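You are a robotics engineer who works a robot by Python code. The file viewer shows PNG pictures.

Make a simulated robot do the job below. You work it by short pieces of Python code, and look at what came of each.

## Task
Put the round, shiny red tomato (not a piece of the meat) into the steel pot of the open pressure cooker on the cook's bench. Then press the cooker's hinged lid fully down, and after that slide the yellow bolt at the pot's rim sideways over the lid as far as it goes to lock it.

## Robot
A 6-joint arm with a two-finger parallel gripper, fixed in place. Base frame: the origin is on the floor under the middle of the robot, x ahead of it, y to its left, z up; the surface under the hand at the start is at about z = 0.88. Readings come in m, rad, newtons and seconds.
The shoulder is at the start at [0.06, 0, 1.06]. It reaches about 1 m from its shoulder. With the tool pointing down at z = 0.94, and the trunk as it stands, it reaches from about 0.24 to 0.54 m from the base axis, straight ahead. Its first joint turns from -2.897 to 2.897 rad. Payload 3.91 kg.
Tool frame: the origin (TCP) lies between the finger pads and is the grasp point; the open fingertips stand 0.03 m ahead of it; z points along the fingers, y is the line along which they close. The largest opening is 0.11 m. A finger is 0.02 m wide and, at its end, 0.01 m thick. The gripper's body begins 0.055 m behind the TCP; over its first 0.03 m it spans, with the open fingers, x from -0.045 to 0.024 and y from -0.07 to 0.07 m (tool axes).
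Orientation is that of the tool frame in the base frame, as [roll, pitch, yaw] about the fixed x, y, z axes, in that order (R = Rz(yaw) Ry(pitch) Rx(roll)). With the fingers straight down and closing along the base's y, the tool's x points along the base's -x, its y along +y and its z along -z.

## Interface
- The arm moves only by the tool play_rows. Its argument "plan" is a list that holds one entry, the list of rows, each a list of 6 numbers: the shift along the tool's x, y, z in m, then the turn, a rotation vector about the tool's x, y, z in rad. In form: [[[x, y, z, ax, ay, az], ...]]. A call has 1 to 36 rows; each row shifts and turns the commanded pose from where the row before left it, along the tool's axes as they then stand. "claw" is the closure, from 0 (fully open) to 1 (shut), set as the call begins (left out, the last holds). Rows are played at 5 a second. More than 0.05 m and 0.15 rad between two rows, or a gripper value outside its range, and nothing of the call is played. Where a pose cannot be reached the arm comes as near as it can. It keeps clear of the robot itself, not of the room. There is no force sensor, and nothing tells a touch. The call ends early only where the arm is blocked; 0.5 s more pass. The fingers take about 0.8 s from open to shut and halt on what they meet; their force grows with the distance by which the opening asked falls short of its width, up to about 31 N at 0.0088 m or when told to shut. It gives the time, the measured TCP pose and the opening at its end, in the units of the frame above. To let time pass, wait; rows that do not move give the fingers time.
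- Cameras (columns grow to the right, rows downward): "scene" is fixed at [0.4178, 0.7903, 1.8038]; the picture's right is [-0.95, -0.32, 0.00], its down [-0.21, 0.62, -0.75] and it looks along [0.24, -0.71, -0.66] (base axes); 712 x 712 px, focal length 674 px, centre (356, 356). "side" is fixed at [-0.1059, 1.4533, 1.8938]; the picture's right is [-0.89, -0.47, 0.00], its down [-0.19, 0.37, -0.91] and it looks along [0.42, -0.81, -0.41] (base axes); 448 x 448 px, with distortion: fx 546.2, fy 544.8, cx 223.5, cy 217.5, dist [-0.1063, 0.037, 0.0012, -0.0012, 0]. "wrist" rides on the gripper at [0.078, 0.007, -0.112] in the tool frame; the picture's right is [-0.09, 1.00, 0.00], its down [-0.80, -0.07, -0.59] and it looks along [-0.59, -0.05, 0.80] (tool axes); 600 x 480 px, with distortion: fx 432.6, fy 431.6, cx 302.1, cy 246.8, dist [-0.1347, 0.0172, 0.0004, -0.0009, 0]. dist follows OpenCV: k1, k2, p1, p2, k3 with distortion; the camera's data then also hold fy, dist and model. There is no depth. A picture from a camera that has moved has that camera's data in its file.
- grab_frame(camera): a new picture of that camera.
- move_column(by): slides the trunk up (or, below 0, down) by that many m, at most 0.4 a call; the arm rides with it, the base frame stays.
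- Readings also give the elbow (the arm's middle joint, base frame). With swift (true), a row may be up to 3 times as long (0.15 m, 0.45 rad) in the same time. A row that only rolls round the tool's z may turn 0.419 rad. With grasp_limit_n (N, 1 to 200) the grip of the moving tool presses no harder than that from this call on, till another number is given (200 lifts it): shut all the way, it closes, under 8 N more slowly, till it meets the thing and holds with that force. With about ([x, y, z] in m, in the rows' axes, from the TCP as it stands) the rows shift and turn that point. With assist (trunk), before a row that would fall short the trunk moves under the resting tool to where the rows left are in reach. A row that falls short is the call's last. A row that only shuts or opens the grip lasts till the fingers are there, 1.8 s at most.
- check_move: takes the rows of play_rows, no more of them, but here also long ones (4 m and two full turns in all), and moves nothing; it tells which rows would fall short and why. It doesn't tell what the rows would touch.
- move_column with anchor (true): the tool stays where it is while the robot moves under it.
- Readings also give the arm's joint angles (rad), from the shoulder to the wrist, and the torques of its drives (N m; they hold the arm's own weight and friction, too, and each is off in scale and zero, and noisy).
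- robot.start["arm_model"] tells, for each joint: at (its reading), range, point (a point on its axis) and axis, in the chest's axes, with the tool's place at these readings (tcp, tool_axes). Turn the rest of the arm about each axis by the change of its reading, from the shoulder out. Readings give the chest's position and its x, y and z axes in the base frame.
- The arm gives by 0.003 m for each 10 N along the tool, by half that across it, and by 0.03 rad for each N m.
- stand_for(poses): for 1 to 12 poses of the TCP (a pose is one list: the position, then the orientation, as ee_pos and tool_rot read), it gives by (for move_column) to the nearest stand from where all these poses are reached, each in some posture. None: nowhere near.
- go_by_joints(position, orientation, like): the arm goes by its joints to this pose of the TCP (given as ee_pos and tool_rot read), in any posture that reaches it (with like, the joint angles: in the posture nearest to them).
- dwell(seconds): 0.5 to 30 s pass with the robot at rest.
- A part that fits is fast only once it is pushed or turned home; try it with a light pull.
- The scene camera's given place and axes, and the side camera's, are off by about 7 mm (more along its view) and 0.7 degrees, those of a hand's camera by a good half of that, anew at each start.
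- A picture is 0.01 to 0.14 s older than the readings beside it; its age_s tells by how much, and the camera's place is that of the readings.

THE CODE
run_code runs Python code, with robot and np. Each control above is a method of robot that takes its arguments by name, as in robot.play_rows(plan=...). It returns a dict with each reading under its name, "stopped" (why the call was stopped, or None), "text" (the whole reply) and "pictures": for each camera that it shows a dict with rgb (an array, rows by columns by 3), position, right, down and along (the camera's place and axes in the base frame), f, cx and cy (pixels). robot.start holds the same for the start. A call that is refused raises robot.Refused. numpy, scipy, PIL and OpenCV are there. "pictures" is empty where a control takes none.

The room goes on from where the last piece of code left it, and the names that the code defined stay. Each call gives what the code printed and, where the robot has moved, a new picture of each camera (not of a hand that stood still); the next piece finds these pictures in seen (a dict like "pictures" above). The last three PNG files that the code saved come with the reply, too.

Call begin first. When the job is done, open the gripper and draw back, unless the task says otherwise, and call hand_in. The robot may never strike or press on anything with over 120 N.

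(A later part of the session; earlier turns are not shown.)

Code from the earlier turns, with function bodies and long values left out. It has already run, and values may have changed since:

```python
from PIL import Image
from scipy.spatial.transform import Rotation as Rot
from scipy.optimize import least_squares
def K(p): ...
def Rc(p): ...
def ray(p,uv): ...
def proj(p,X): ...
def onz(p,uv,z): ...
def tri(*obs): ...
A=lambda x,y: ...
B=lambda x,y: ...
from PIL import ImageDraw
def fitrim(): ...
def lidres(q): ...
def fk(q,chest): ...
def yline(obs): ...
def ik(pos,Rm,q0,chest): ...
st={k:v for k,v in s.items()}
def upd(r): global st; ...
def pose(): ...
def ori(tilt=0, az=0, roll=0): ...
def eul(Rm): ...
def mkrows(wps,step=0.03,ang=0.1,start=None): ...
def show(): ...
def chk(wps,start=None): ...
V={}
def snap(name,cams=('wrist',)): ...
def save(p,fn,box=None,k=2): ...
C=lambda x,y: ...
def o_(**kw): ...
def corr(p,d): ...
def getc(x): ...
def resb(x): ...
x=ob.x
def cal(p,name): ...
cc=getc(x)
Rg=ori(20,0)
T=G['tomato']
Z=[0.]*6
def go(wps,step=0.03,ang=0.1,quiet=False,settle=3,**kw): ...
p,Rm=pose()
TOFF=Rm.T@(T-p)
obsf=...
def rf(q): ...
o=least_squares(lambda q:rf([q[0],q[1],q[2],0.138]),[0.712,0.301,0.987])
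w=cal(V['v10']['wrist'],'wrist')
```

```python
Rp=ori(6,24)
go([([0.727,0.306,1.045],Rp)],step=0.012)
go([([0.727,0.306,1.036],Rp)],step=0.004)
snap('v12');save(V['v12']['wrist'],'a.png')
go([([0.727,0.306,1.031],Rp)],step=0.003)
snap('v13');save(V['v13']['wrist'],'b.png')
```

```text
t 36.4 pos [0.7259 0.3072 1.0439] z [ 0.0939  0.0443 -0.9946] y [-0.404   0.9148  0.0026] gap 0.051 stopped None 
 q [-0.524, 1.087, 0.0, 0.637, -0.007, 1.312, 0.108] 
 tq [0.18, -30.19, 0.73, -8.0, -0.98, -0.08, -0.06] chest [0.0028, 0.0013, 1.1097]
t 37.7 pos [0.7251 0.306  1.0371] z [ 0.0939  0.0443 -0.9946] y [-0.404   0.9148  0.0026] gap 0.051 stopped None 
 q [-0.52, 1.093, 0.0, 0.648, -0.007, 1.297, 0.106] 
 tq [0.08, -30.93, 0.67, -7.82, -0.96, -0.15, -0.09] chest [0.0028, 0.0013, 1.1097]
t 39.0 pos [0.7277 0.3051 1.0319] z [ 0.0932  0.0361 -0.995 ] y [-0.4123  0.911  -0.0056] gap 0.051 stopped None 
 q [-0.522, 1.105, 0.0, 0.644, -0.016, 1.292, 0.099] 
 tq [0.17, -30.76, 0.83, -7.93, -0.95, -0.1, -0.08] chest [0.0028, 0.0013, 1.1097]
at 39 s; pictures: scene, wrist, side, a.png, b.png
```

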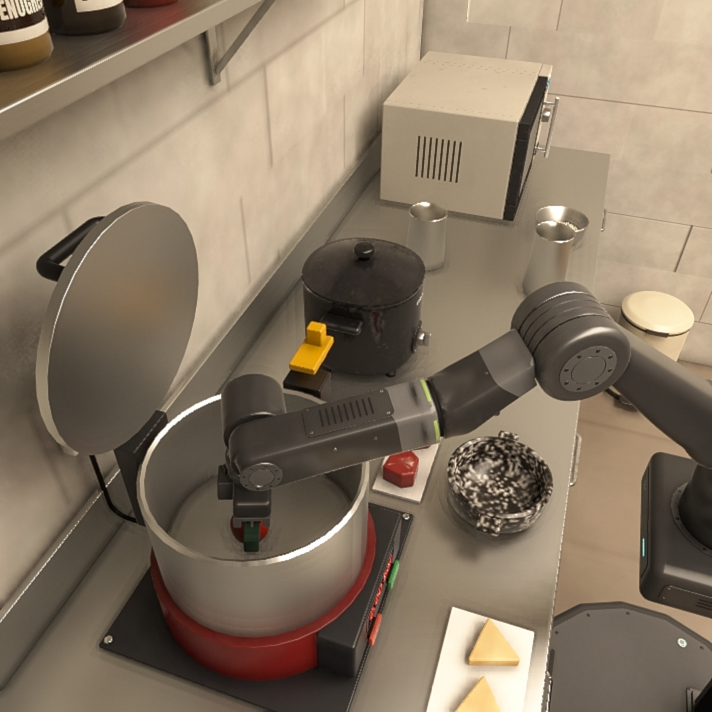

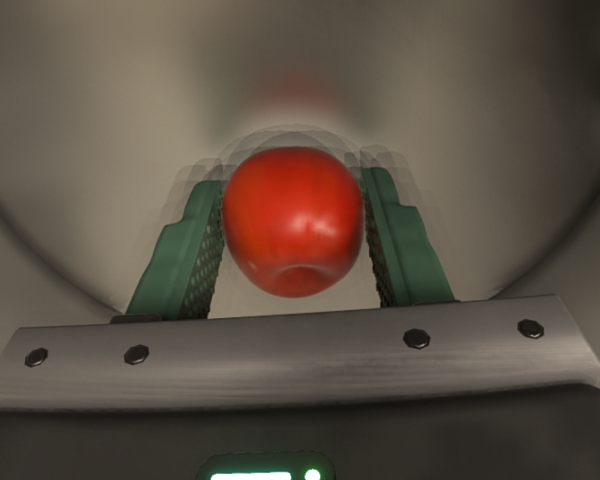

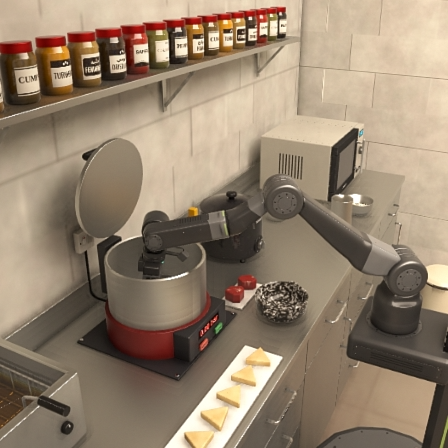

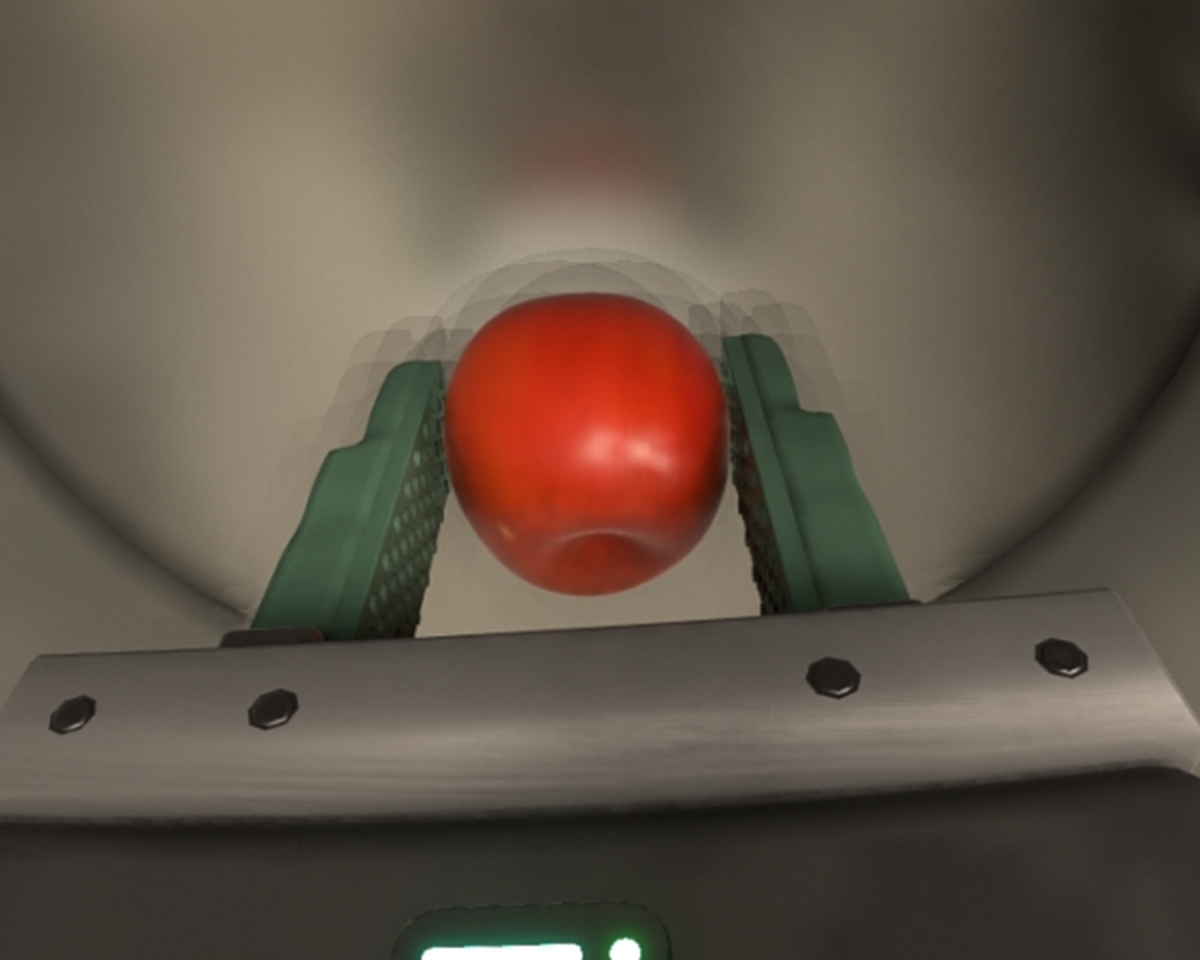

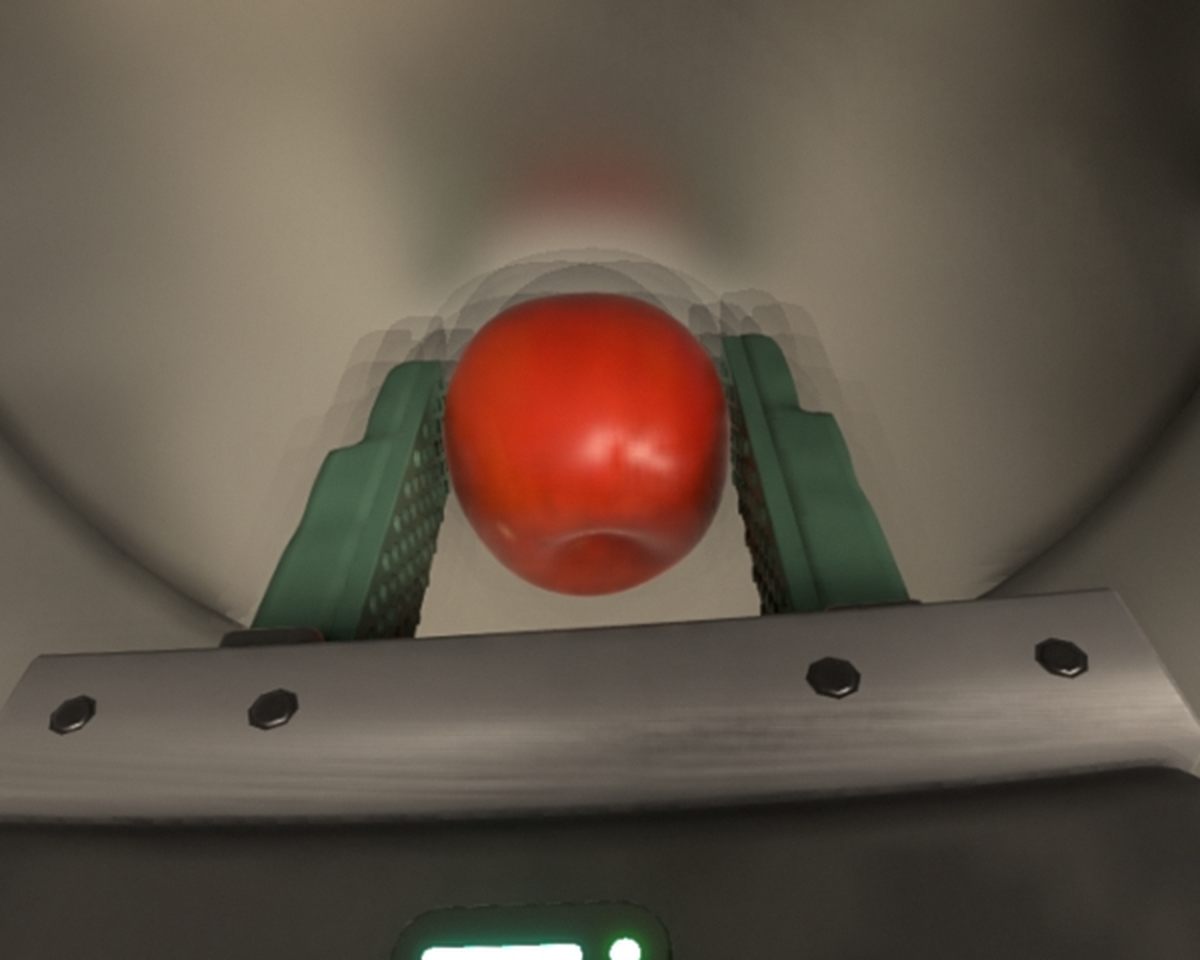

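```python
def rel(d,n=1,settle=3,quiet=False,**kw):
    p,Rm=pose();row=[float(a) for a in np.r_[Rm.T@np.array(d)/n,0,0,0]]
    r=upd(robot.play_rows(plan=[[row]*n+[[0.]*6]*settle],**kw))
    if not quiet: show()
    return r
for i in range(5):
    r=rel([0,0,-0.002],quiet=True);print(r['ee_pos'],r['joint torques'],r['finger_gap'])
    if r['joint torques'][1]>-28.8 or r['joint torques'][3]>-7.0: break
```

```text
[0.7291, 0.3042, 1.0289] [0.45, -29.16, 0.7, -7.26, -0.88, -0.14, -0.09] 0.051
[0.7279, 0.3051, 1.0282] [0.02, -27.72, 0.84, -6.96, -0.76, -0.26, -0.07] 0.051
at 41 s; pictures: scene, wrist, side
```

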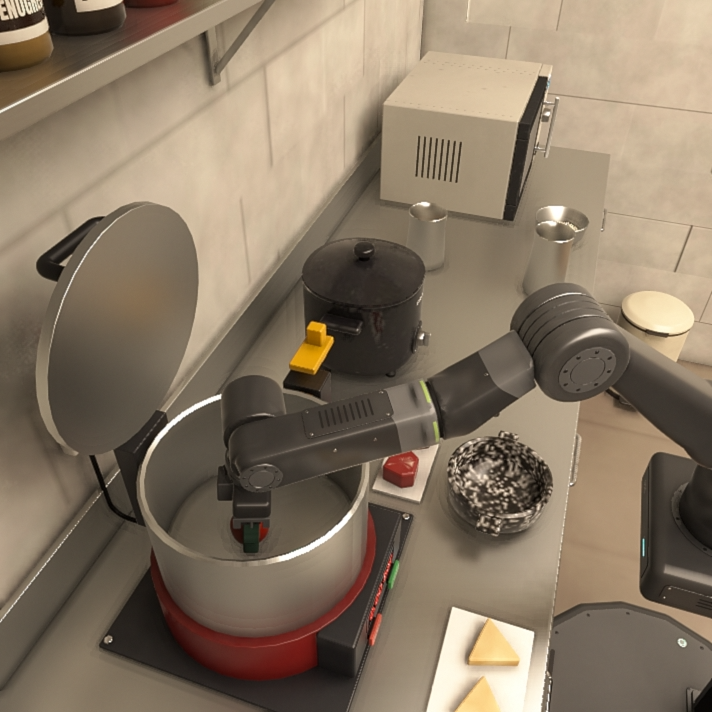

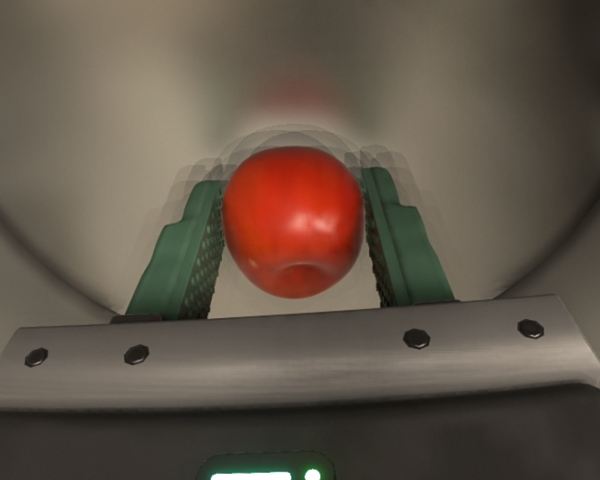

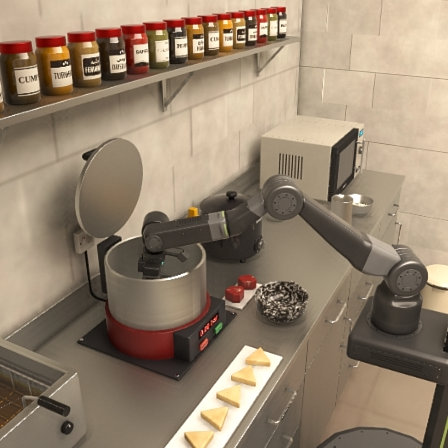

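```python
upd(robot.play_rows(plan=[[Z]*5],claw=0.15));show()
snap('v14');save(V['v14']['wrist'],'a.png',k=1)
go([([0.727,0.306,1.10],Rp),([0.712,0.301,1.22],ori(14,22))],step=0.02)
```

```text
t 42.4 pos [0.7271 0.3051 1.0253] z [ 0.0932  0.0361 -0.995 ] y [-0.4123  0.911  -0.0056] gap 0.0936 stopped None 
 q [-0.522, 1.112, 0.0, 0.642, -0.016, 1.288, 0.099] 
 tq [-0.02, -30.35, 0.77, -7.36, -0.91, -0.14, -0.1] chest [0.0027, 0.0013, 1.1097]
t 45.3 pos [0.7116 0.3006 1.2215] z [ 0.2253  0.0951 -0.9696] y [-0.3725  0.928   0.0045] gap 0.0936 stopped None 
 q [-0.532, 0.874, 0.0, 0.569, -0.033, 1.452, 0.15] 
 tq [-0.01, -27.5, 0.71, -7.81, -0.92, -0.36, -0.1] chest [0.0024, 0.0011, 1.1097]
at 45 s; pictures: scene, wrist, side, a.png
```

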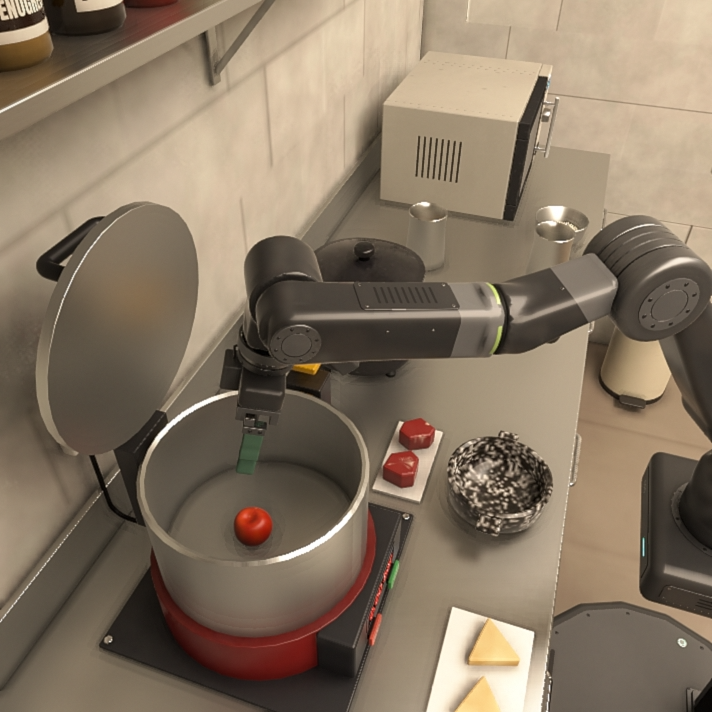

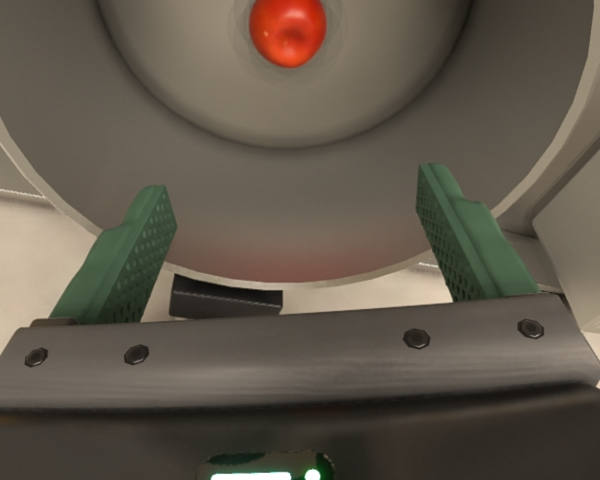

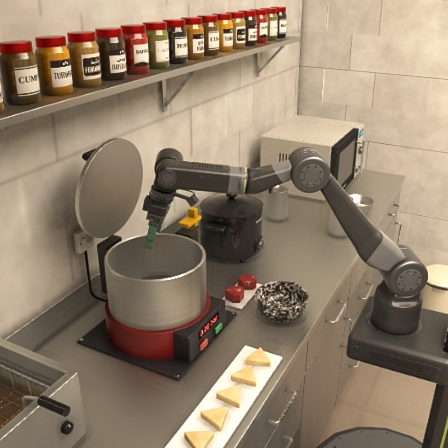

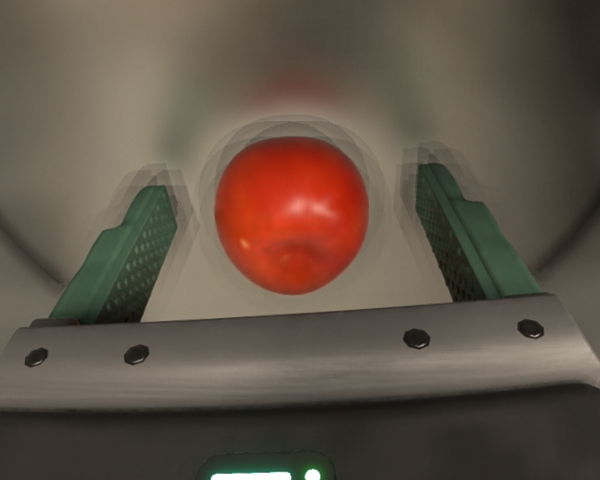

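```python
def onx(p,uv,xx):
    o,v=ray(p,uv);return o+v*(xx-o[0])/v[0]
print('handle far',onx(cc['sc'],A(240,128),0.9075),'near',onx(cc['sc'],A(108,238),0.9075))
TH0=np.pi/2+x[25];LC=x[22:25].copy();LR=x[26]
def uu(t): return np.array([-np.cos(t),0,np.sin(t)])
def mm(t): return np.array([np.sin(t),0,np.cos(t)])
yy=np.array([0,1.,0])
# thickness from back edge silhouettes
for cam,pts,F in(('v3',[(502,270),(515,185),(520,400),(560,478),(620,555)],C),('sc',[(91,490),(100,400),(100,590),(135,675)],A)):
    for uv in pts:
        o,v=ray(cc[cam],F(*uv))
        f=lambda t:np.linalg.norm(o+v*((LC+t[0]*mm(TH0)-o)@mm(TH0))/(v@mm(TH0))-LC-t[0]*mm(TH0))-LR
        print(cam,least_squares(f,[0.015]).x,end=' ')
print()
c0=np.array([0.7119,0.3007,1.1414])
ab=np.linalg.lstsq(np.c_[uu(TH0)-uu(0),-(mm(TH0)-mm(0))],LC-c0,rcond=None)[0];La,Lb=ab
H=c0-La*uu(0)+Lb*mm(0);print(np.degrees(TH0),ab,H)
LT=0.017
def handpts(g):
    P=[];N=[]
    for sg in(-1,1):
        for z in np.linspace(-0.055,0.03,18):
            for xx in(-0.01,0,0.01):
                for y in(g/2,g/2+(0.01 if z>0.005 else 0.018)): P.append([xx,sg*y,z]);N.append('f%+d'%sg)
    for z in(-0.055,-0.085,-0.115):
        for xx in np.linspace(-0.045,0.024,5):
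            for y in np.linspace(-0.07,0.07,9): P.append([xx,y,z]);N.append('body')
    for dx in(-.025,.025):
        for dy in(-.025,.025):
            for dz in(-.025,.025): P.append([0.078+dx,0.007+dy,-0.112+dz]);N.append('cam')
    for v in Rot.random(80,random_state=0).apply([0,0,0.085]): P.append(v+[0,0,-0.205]);N.append('wrist')
    return np.array(P),np.array(N)
def sdbox(P,lo,hi):
    d=np.maximum(np.array(lo)-P,P-np.array(hi));return np.linalg.norm(np.maximum(d,0),axis=1)+np.minimum(d.max(1),0)
def sdcyl(r,h,R_,h0,h1):
    d=np.c_[r-R_,np.maximum(h0-h,h-h1)];return np.linalg.norm(np.maximum(d,0),axis=1)+np.minimum(d.max(1),0)
def clear(p,Rm,g,t):
    P,N=handpts(g);W=P@Rm.T+p;L=np.c_[(W-H)@uu(t),W[:,1]-H[1],(W-H)@mm(t)]
    D={'lid':sdcyl(np.hypot(L[:,0]-La,L[:,1]),L[:,2],LR,-Lb,-Lb+LT),'handle':sdbox(L,[0.25,-0.065,0],[0.273,0.065,0.062]),
       'bolt':sdbox(W,[0.684,0.06,1.03],[0.742,0.147,1.205]),'pot':sdcyl(np.hypot(W[:,0]-.712,W[:,1]-.301),W[:,2],.146,.88,1.14),
       'shelf':sdbox(W,[0.795,-1,1.595],[1,1,1.7]),'brk':sdbox(W,[0.82,-0.125,1.45],[1,-0.09,1.6]),'wall':0.945-W[:,0],'slow':sdcyl(np.hypot(W[:,0]-.745,W[:,1]+.245),W[:,2],.16,.88,1.15)}
    out={}
    for k,d in D.items():
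        for n in set(N):
            m=d[N==n].min()
            if m<0.04: out[k+':'+n]=round(float(m),3)
    return out
def fork(t,phi,al,depth=0.0,side=1,off=0):
    phi=np.radians(phi);al=np.radians(al)
    rad=np.cos(phi)*uu(t)-np.sin(phi)*yy
    E=H+La*uu(t)+(-Lb+LT/2)*mm(t)+LR*rad
    z=-np.cos(al)*rad+np.sin(al)*mm(t);y=side*(np.cos(al)*mm(t)+np.sin(al)*rad)
    Rm=np.c_[np.cross(y,z),y,z]
    return E+depth*z+(off-0.5*(0.03+depth)*np.tan(al))*y*side,Rm
chs=np.array(st['chest position'])
for side in(1,-1):
  for t in(85.6,70,55,40):
    p,Rm=fork(np.radians(t),55,30,0.005,side)
    best=min((ik(p,Rm,qq,chs+[0,0,0.01]) for qq in([0,.9,0,.5,1,1,0],[0,.9,0,.5,1,1,2.5],[0,.9,0,.5,1,1,-2.5])),key=lambda a:a[1])
    print(side,t,p,'x',Rm[:,0],best[0],round(best[1],4),clear(p,Rm,0.06,np.radians(t)))
```

```text
handle far [0.9075 0.2497 1.4268] near [0.9075 0.3413 1.4241]
v3 [0.015] v3 [0.0152] v3 [0.0169] v3 [0.0137] v3 [0.0147] sc [0.0123] sc [0.0135] sc [0.012] sc [0.0195] 
85.62197968736044 [0.1657 0.0171] [0.8776 0.3007 1.1585]
1 85.6 [0.8441 0.188  1.4013] x [-0.0628  0.5736  0.8167] [-0.1319  0.8983  0.      0.2317  0.7497  1.1909  1.969 ] 0.0 {'lid:f+1': 0.013, 'lid:f-1': 0.009, 'handle:f+1': 0.033, 'handle:f-1': 0.034, 'shelf:wrist': 0.04, 'shelf:cam': 0.036}
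1 70 [0.78   0.188  1.3833] x [-0.2802  0.5736  0.7698] [-0.1297  0.6363  0.      0.7887  1.001   0.8291  1.4486] 0.0 {'lid:f+1': 0.013, 'lid:f-1': 0.009, 'handle:f+1': 0.033, 'handle:f-1': 0.034}
1 55 [0.7251 0.188  1.3504] x [-0.4698  0.5736  0.671 ] [-0.1175  0.5637  0.      1.4238 -1.2556 -0.7148 -2.9033] 0.0 {'lid:f+1': 0.013, 'lid:f-1': 0.009, 'handle:f+1': 0.033, 'handle:f-1': 0.034}
1 40 [0.6807 0.188  1.3044] x [-0.6275  0.5736  0.5265] [-0.031   0.5286  0.      1.3879  1.989   0.8512  0.0233] 0.0 {'lid:f+1': 0.013, 'lid:f-1': 0.009, 'handle:f+1': 0.033, 'handle:f-1': 0.034, 'bolt:body': 0.04}
-1 85.6 [0.8441 0.188  1.4013] x [ 0.0628 -0.5736 -0.8167] [-0.1322  0.898   0.      0.2322  0.7496  1.1907 -1.1725] 0.0 {'lid:f+1': 0.009, 'lid:f-1': 0.013, 'handle:f+1': 0.034, 'handle:f-1': 0.033, 'shelf:wrist': 0.035}
-1 70 [0.78   0.188  1.3833] x [ 0.2802 -0.5736 -0.7698] [-0.13    0.636   0.      0.789   1.0009  0.8288 -1.6929] 0.0 {'lid:f+1': 0.009, 'lid:f-1': 0.013, 'handle:f+1': 0.034, 'handle:f-1': 0.033}
-1 55 [0.7251 0.188  1.3504] x [ 0.4698 -0.5736 -0.671 ] [-0.0909  0.5234  0.      1.1245  1.4761  0.7028 -2.3771] 0.0 {'lid:f+1': 0.009, 'lid:f-1': 0.013, 'handle:f+1': 0.034, 'handle:f-1': 0.033}
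-1 40 [0.6807 0.188  1.3044] x [ 0.6275 -0.5736 -0.5265] [-0.0335  0.5171  0.      1.3527  1.8985  0.8299 -3.002 ] 0.0158 {'lid:f+1': 0.009, 'lid:f-1': 0.013, 'handle:f+1': 0.034, 'handle:f-1': 0.033, 'bolt:cam': 0.016}
at 45 s; pictures: none, as the robot has not moved
```

```python
def sim(wps,g,t,start=None,q=None,n=4,verbose=True):
    p,Rm=start or pose();q=np.array(st['joint angles'] if q is None else q);chs=np.array(st['chest position'])
    for j,(p1,R1) in enumerate(wps):
        rv=Rot.from_matrix(Rm.T@R1).as_rotvec();cl={};em=0
        for a in np.linspace(0,1,n+1)[1:]:
            pp=p+(np.array(p1)-p)*a;RR=Rm@Rot.from_rotvec(rv*a).as_matrix()
            q,e=ik(pp,RR,q,chs);em=max(em,e)
            tt=t if np.isscalar(t) else (t[j] if a==1 or j==0 else t[j-1]+(t[j]-t[j-1])*a)
            for k,v in clear(pp,RR,g,tt).items(): cl[k]=min(v,cl.get(k,1))
        print(j,np.array(p1),q.round(2),round(em,4),cl);p=np.array(p1);Rm=R1
    return q
pf,Rf=fork(TH0,55,32,0.005,1)
pre=pf-0.10*Rf[:,2]
W1=[([0.64,0.25,1.30],ori(25,25)),([0.66,0.14,1.40],ori(55,45,-60)),(pre,Rf)]
print(Rot.from_matrix(ori(63,54).T@Rf).as_rotvec())
```

```text
[-0.     -0.0702  2.7424]
at 45 s; pictures: none, as the robot has not moved
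```

```python
W1=[([0.64,0.25,1.30],ori(25,25)),([0.65,0.14,1.39],ori(50,45,75)),([0.72,0.10,1.43],ori(62,52,150)),(pre,Rf)]
q=sim(W1+[(pf,Rf)],0.06,TH0)
ts=np.radians([80,70,60,50,42])
W2=[fork(t,55-(TH0-t)*15,32-(TH0-t)*22,0.005,1) for t in ts]
sim(W2,0.06,ts,start=(pf,Rf),q=q,n=1)
print(chk(W1+[(pf,Rf)]+W2))
```

```text
0 [0.64 0.25 1.3 ] [-0.52  0.53  0.    0.96 -0.04  1.21  0.09] 0.0 {}
1 [0.65 0.14 1.39] [-0.18  0.36  0.    1.01  0.53  1.06  0.61] 0.0 {}
2 [0.72 0.1  1.43] [0.   0.53 0.   0.72 0.85 1.2  1.68] 0.0 {}
3 [0.7872 0.1191 1.4454] [-0.03  0.71  0.    0.42  0.8   1.22  1.91] 0.0 {}
4 [0.8438 0.1886 1.4009] [-0.14  0.88  0.    0.25  0.73  1.16  1.98] 0.0 {'shelf:cam': 0.035, 'lid:f+1': 0.012, 'lid:f-1': 0.008, 'handle:f+1': 0.034, 'handle:f-1': 0.034}
0 [0.82   0.1901 1.3997] [-0.14  0.78  0.    0.43  0.77  1.06  1.83] 0.0 {'lid:f+1': 0.013, 'lid:f-1': 0.009, 'handle:f+1': 0.031, 'handle:f-1': 0.033}
1 [0.7778 0.1931 1.3916] [-0.16  0.64  0.    0.69  0.84  0.93  1.58] 0.0 {'lid:f+1': 0.014, 'lid:f-1': 0.011, 'handle:f+1': 0.026, 'handle:f-1': 0.032}
2 [0.7368 0.1965 1.3758] [-0.17  0.53  0.    0.92  0.93  0.8   1.32] 0.0 {'lid:f+1': 0.015, 'lid:f-1': 0.013, 'handle:f+1': 0.02, 'handle:f-1': 0.032}
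3 [0.6985 0.2003 1.3525] [-0.18  0.45  0.    1.12  1.05  0.68  1.04] 0.0 {'lid:f+1': 0.016, 'lid:f-1': 0.014, 'handle:f+1': 0.015, 'handle:f-1': 0.032}
4 [0.6707 0.2036 1.3288] [-0.19  0.4   0.    1.26  1.2   0.59  0.76] 0.0 {'lid:f+1': 0.017, 'lid:f-1': 0.016, 'handle:f+1': 0.01, 'handle:f-1': 0.033}
every row is in reach
at 45 s; pictures: scene, wrist, side
```

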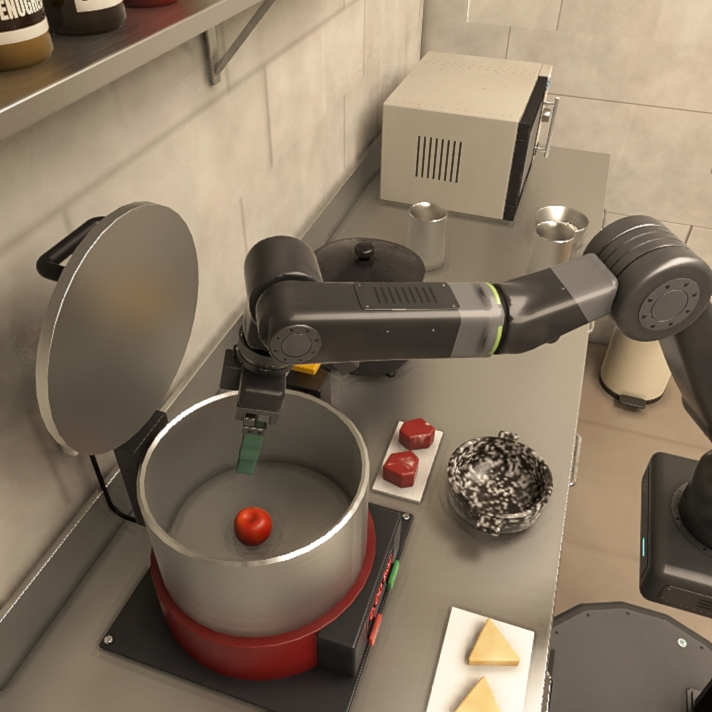

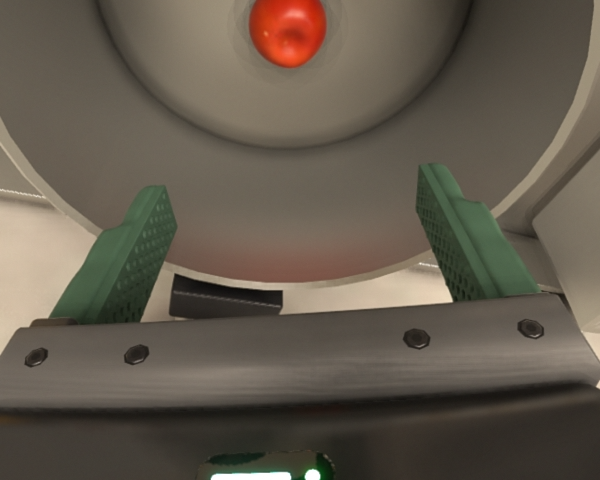

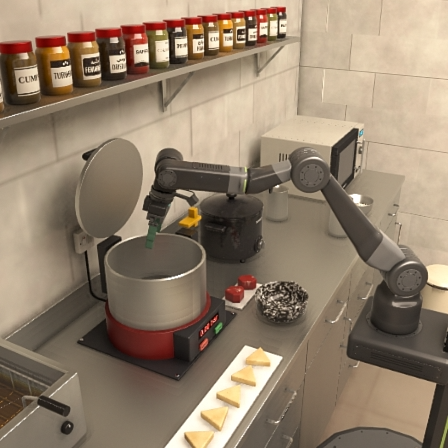

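```python
go(W1[:3],step=0.03,ang=0.11,claw=0.4)
snap('v15',('wrist','scene','side'));save(V['v15']['wrist'],'a.png')
go(W1[3:],step=0.02)
snap('v16',('wrist','scene','side'))
def lidpts(t,m):
    a=np.linspace(0,2*np.pi,90)[:,None];return H+La*uu(t)+m*mm(t)+LR*(np.cos(a)*uu(t)+np.sin(a)*yy)
def over(p,name,t,fn,box=None,k=2):
    c=cal(p,name);im=Image.fromarray(p['rgb']);box=box or (0,0,im.width,im.height);im=im.crop(box);im=im.resize((int(im.width*k),int(im.height*k)),Image.LANCZOS);d=ImageDraw.Draw(im)
    for m,col in((-Lb,'cyan'),(-Lb+0.015,'magenta')):
        X=lidpts(t,m);Y=(X-c['position'])@Rc(c).T
        for uv,yv in zip(proj(c,X),Y):
            if yv[2]>0 and np.hypot(*yv[:2])/yv[2]<1.2:
                u=(uv+0.5-box[:2])*k;d.ellipse([u[0]-1.5,u[1]-1.5,u[0]+1.5,u[1]+1.5],fill=col)
    im.save(fn)
over(V['v16']['wrist'],'wrist',TH0,'b.png')
```

```text
t 52.2 pos [0.7208 0.1011 1.4297] z [ 0.5465  0.6963 -0.4652] y [ 0.8244 -0.3494  0.4454] gap 0.0657 stopped None 
 q [-0.002, 0.531, 0.0, 0.717, 0.848, 1.192, 1.681] 
 tq [-0.24, -19.92, 0.7, -8.91, 0.09, -0.56, -0.06] chest [0.0001, 0.0007, 1.1101]
t 53.7 pos [0.7873 0.1179 1.4433] z [ 0.5622  0.6931 -0.4511] y [ 0.8248 -0.4309  0.366 ] gap 0.0657 stopped None 
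 q [-0.035, 0.709, 0.0, 0.414, 0.796, 1.232, 1.913] 
 tq [0.15, -24.06, 0.66, -8.59, 0.2, -0.79, -0.14] chest [0.0018, 0.0007, 1.1101]
at 54 s; pictures: scene, wrist, side, a.png, b.png
```

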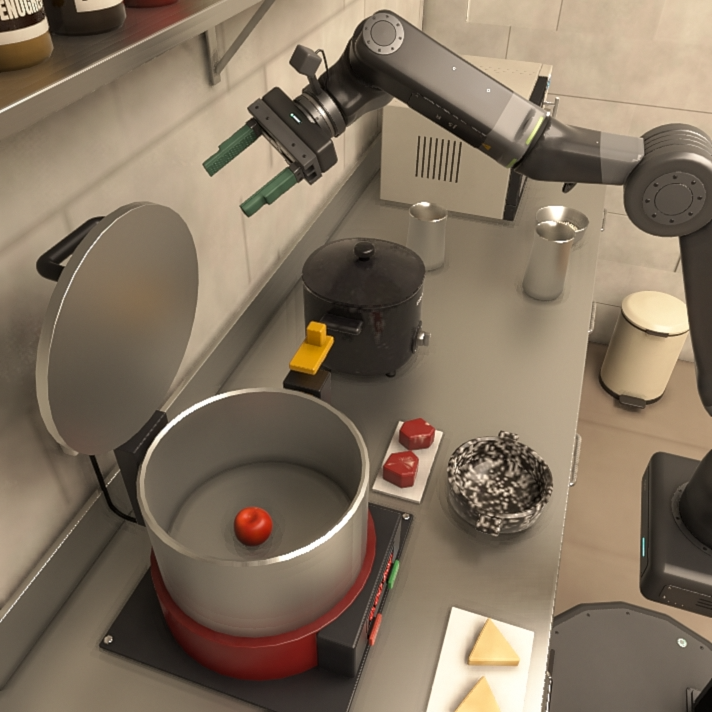

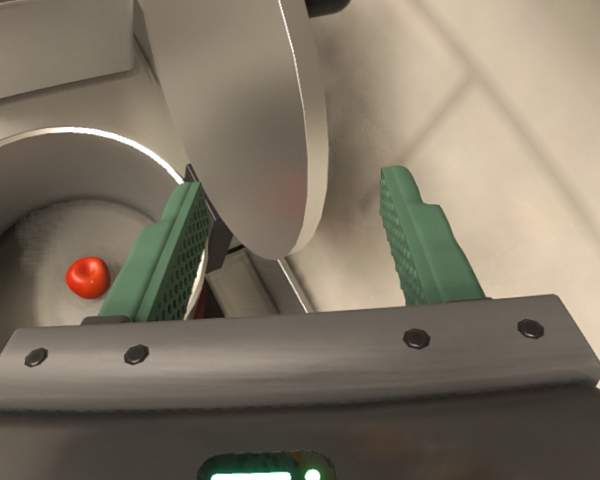

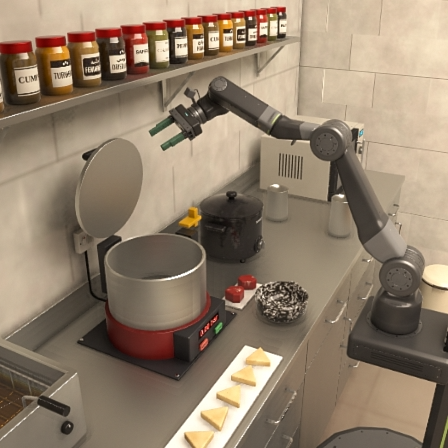

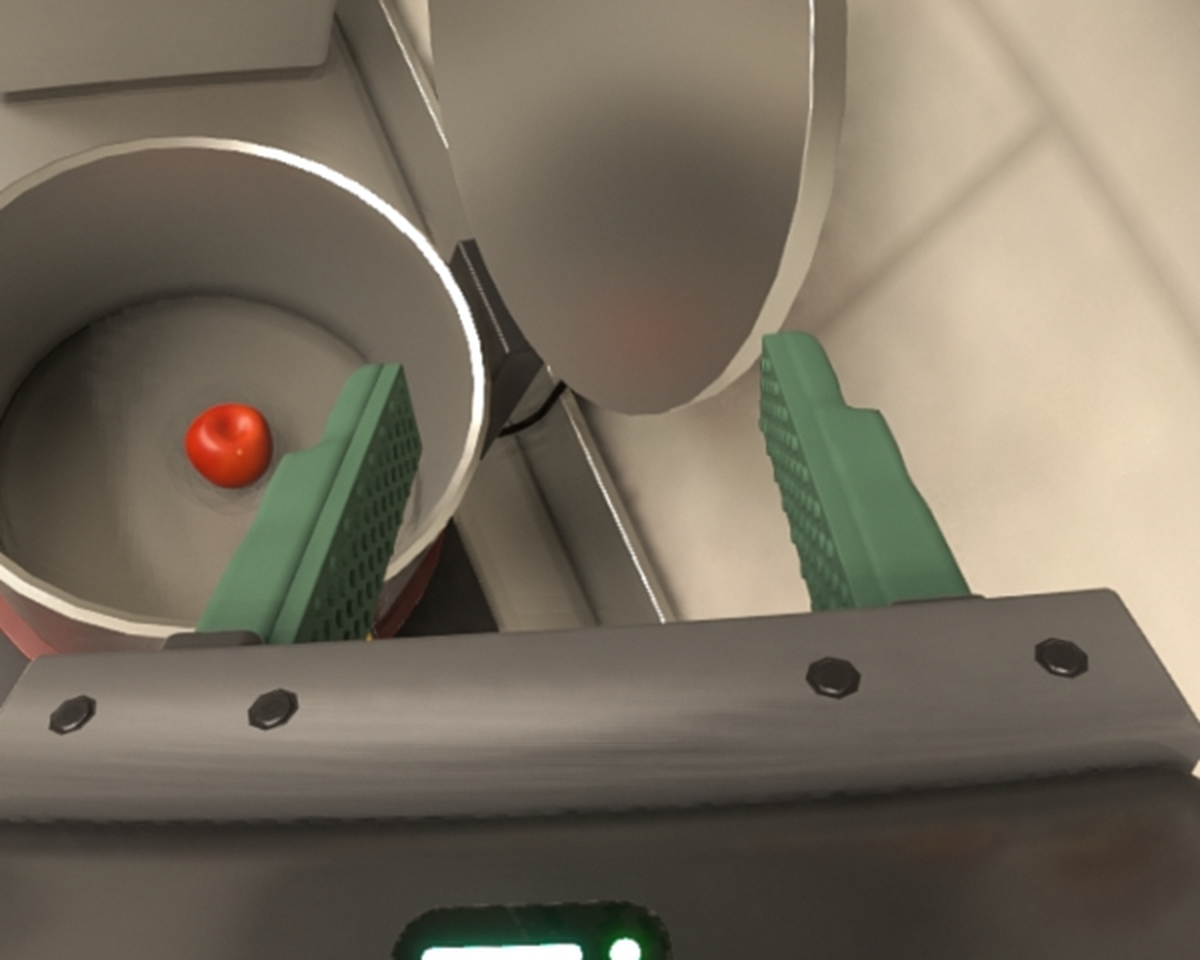

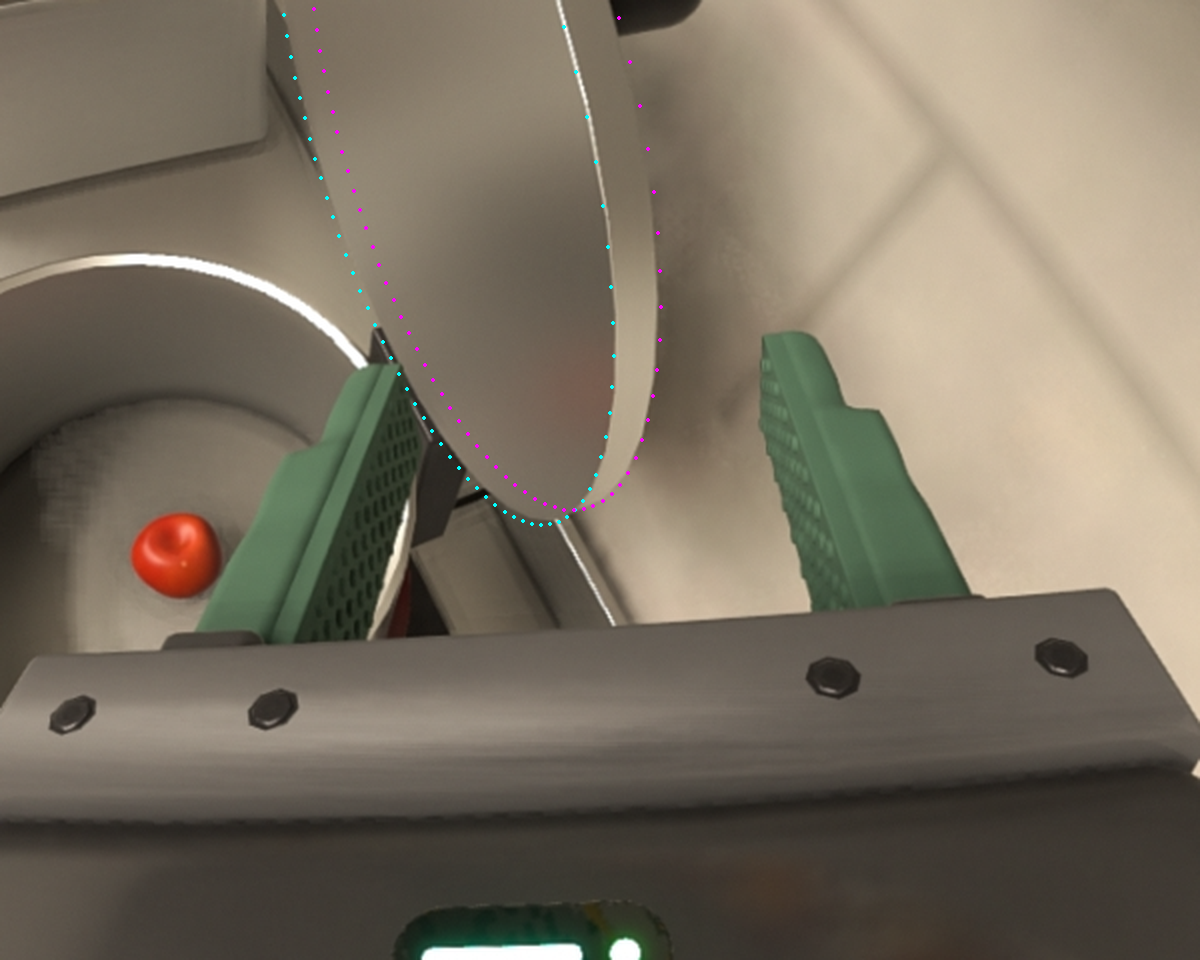

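```python
LT=0.0145
pf,Rf=fork(TH0,55,32,0.005,1)
go([(pf,Rf)],step=0.012)
print(clear(*pose(),0.05,TH0))
upd(robot.play_rows(plan=[[Z]*3],claw=1-0.05/0.11));show()
snap('v17',('wrist','scene','side'));over(V['v17']['wrist'],'wrist',TH0,'a.png');over(V['v17']['scene'],'scene',TH0,'b.png',(0,60,400,480),3)
```

```text
t 56.2 pos [0.842  0.1903 1.4033] z [ 0.5621  0.6992 -0.4418] y [ 0.8246 -0.4327  0.3644] gap 0.0657 stopped None 
 q [-0.141, 0.88, 0.0, 0.239, 0.731, 1.162, 1.988] 
 tq [0.36, -26.95, 0.85, -8.98, 0.04, -0.69, -0.07] chest [0.002, 0.001, 1.1101]
{'lid:f+1': 0.008, 'lid:f-1': 0.005, 'handle:f+1': 0.03, 'handle:f-1': 0.029, 'shelf:cam': 0.037}
t 58.0 pos [0.842 0.19  1.403] z [ 0.5648  0.6981 -0.44  ] y [ 0.8227 -0.4346  0.3666] gap 0.0499 stopped None 
 q [-0.141, 0.874, 0.0, 0.25, 0.733, 1.155, 1.984] 
 tq [0.16, -26.94, 0.77, -8.64, 0.03, -0.72, -0.08] chest [0.002, 0.001, 1.1101]
at 58 s; pictures: scene, wrist, side, a.png, b.png
```

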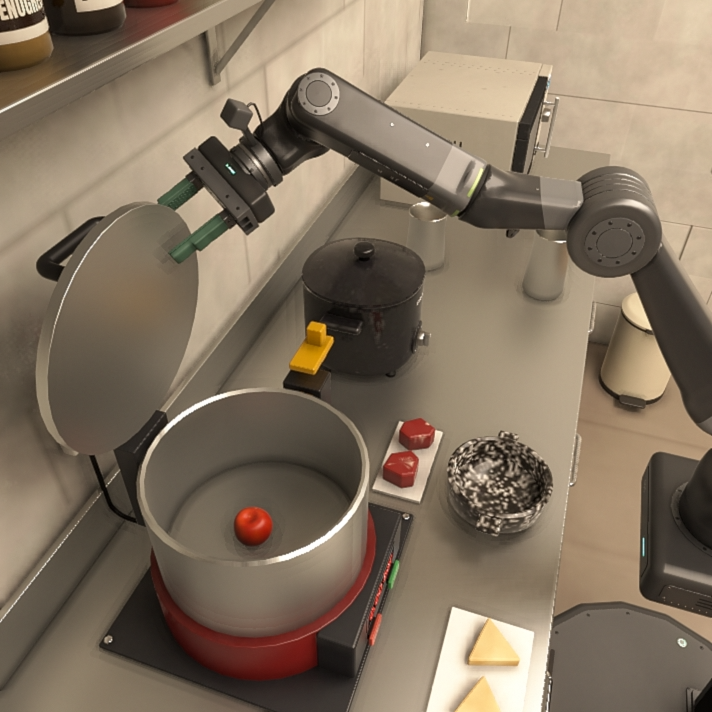

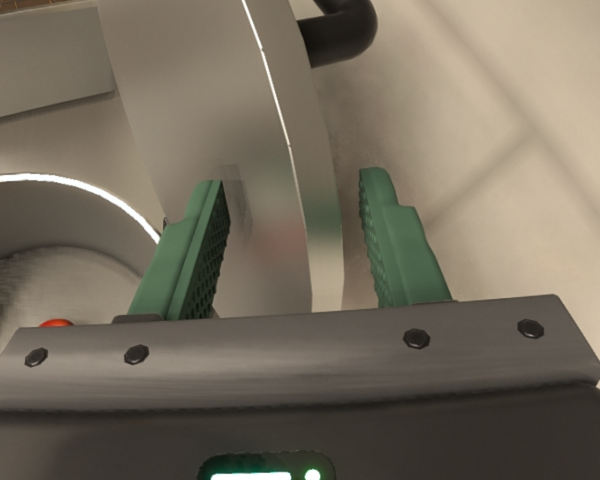

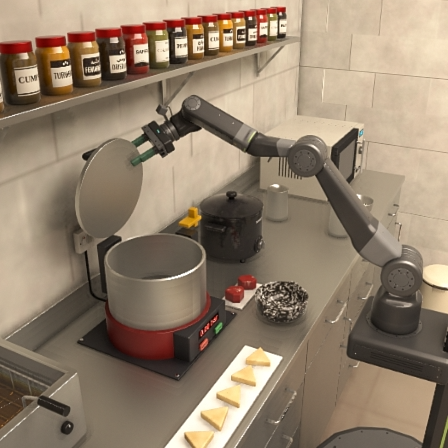

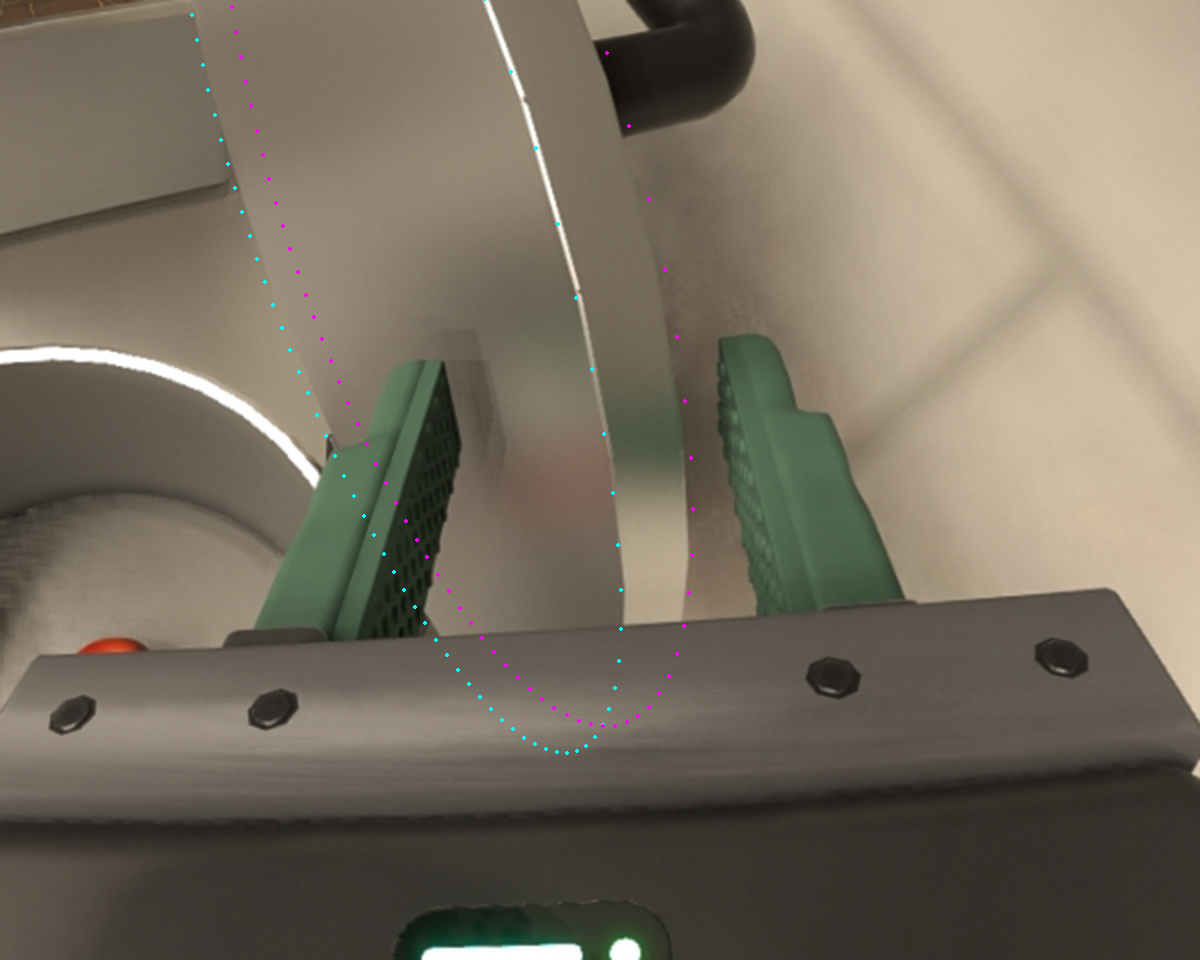

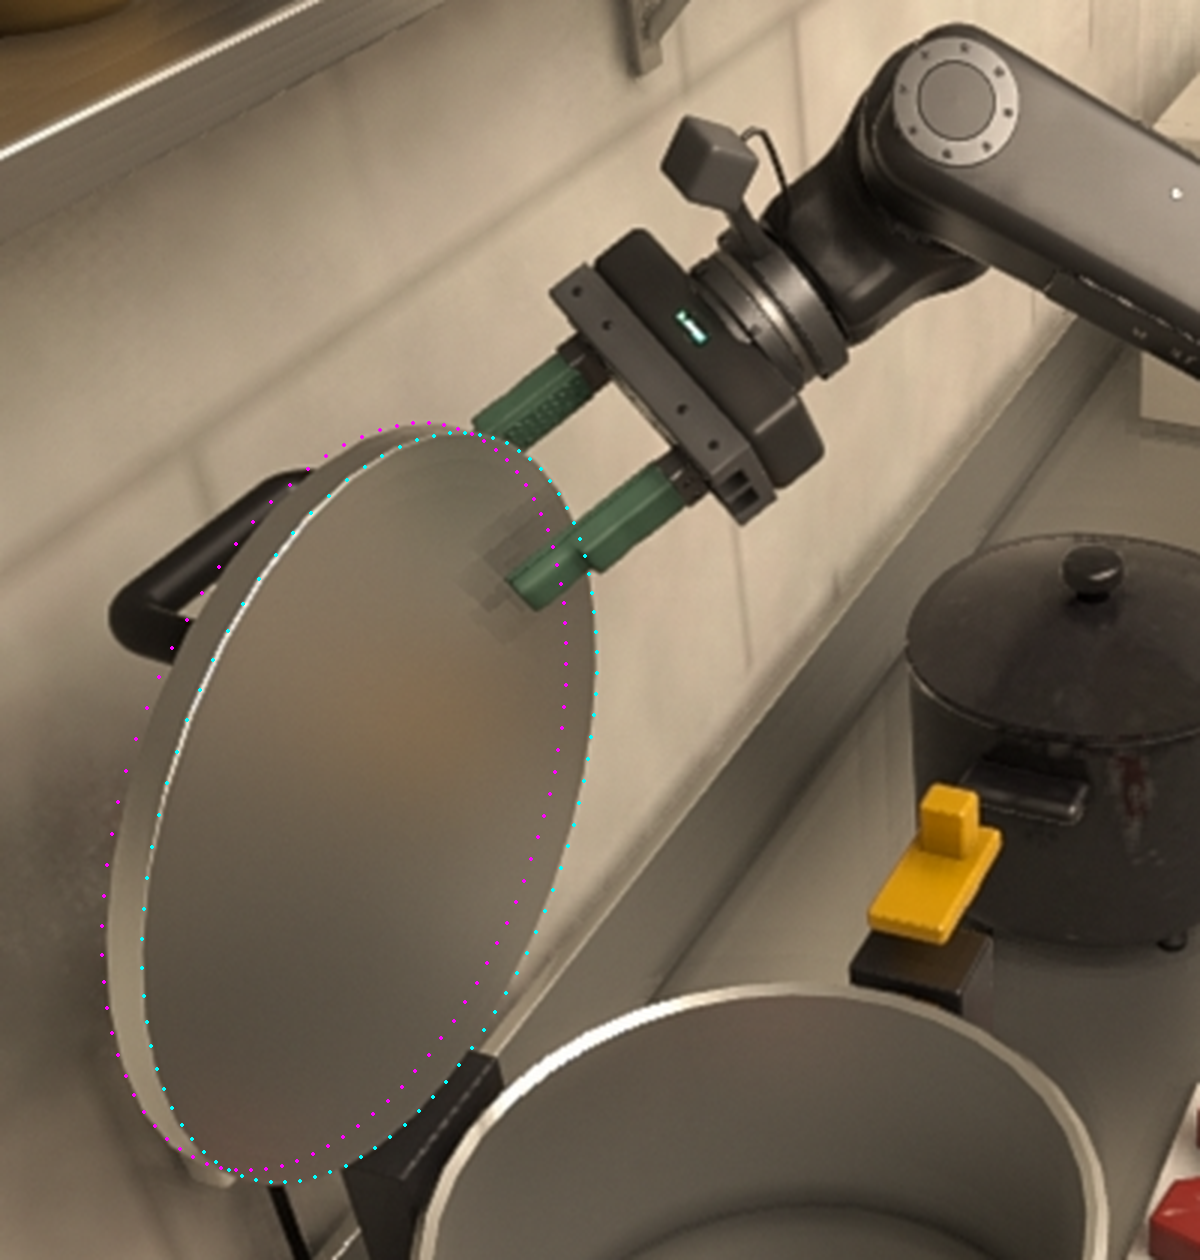

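```python
def fk_(tdeg):
    t=np.radians(tdeg);return fork(t,55-(TH0-t)*5,32-(TH0-t)*18,0.005,1)
go([fk_(83),fk_(80)],step=0.005,ang=0.03)
go([fk_(77),fk_(74)],step=0.006,ang=0.03)
snap('v18',('wrist','scene','side'));over(V['v18']['wrist'],'wrist',np.radians(75),'a.png');over(V['v18']['scene'],'scene',np.radians(75),'b.png',(0,60,400,480),3)
```

```text
t 59.9 pos [0.8196 0.1877 1.3968] z [ 0.5837  0.7015 -0.4089] y [ 0.8002 -0.4117  0.4361] gap 0.0508 stopped None 
 q [-0.14, 0.777, 0.0, 0.449, 0.785, 1.051, 1.826] 
 tq [-1.8, -25.4, 0.88, -7.2, 0.41, 0.58, -0.08] chest [0.0035, -0.0009, 1.1103]
t 61.8 pos [0.795  0.1873 1.391 ] z [ 0.5993  0.7137 -0.3627] y [ 0.767  -0.3822  0.5154] gap 0.0507 stopped None 
 q [-0.136, 0.688, 0.0, 0.628, 0.873, 0.953, 1.634] 
 tq [-2.65, -22.71, 0.7, -7.42, 0.55, 0.51, -0.1] chest [0.003, -0.0011, 1.1103]
at 62 s; pictures: scene, wrist, side, a.png, b.png
```

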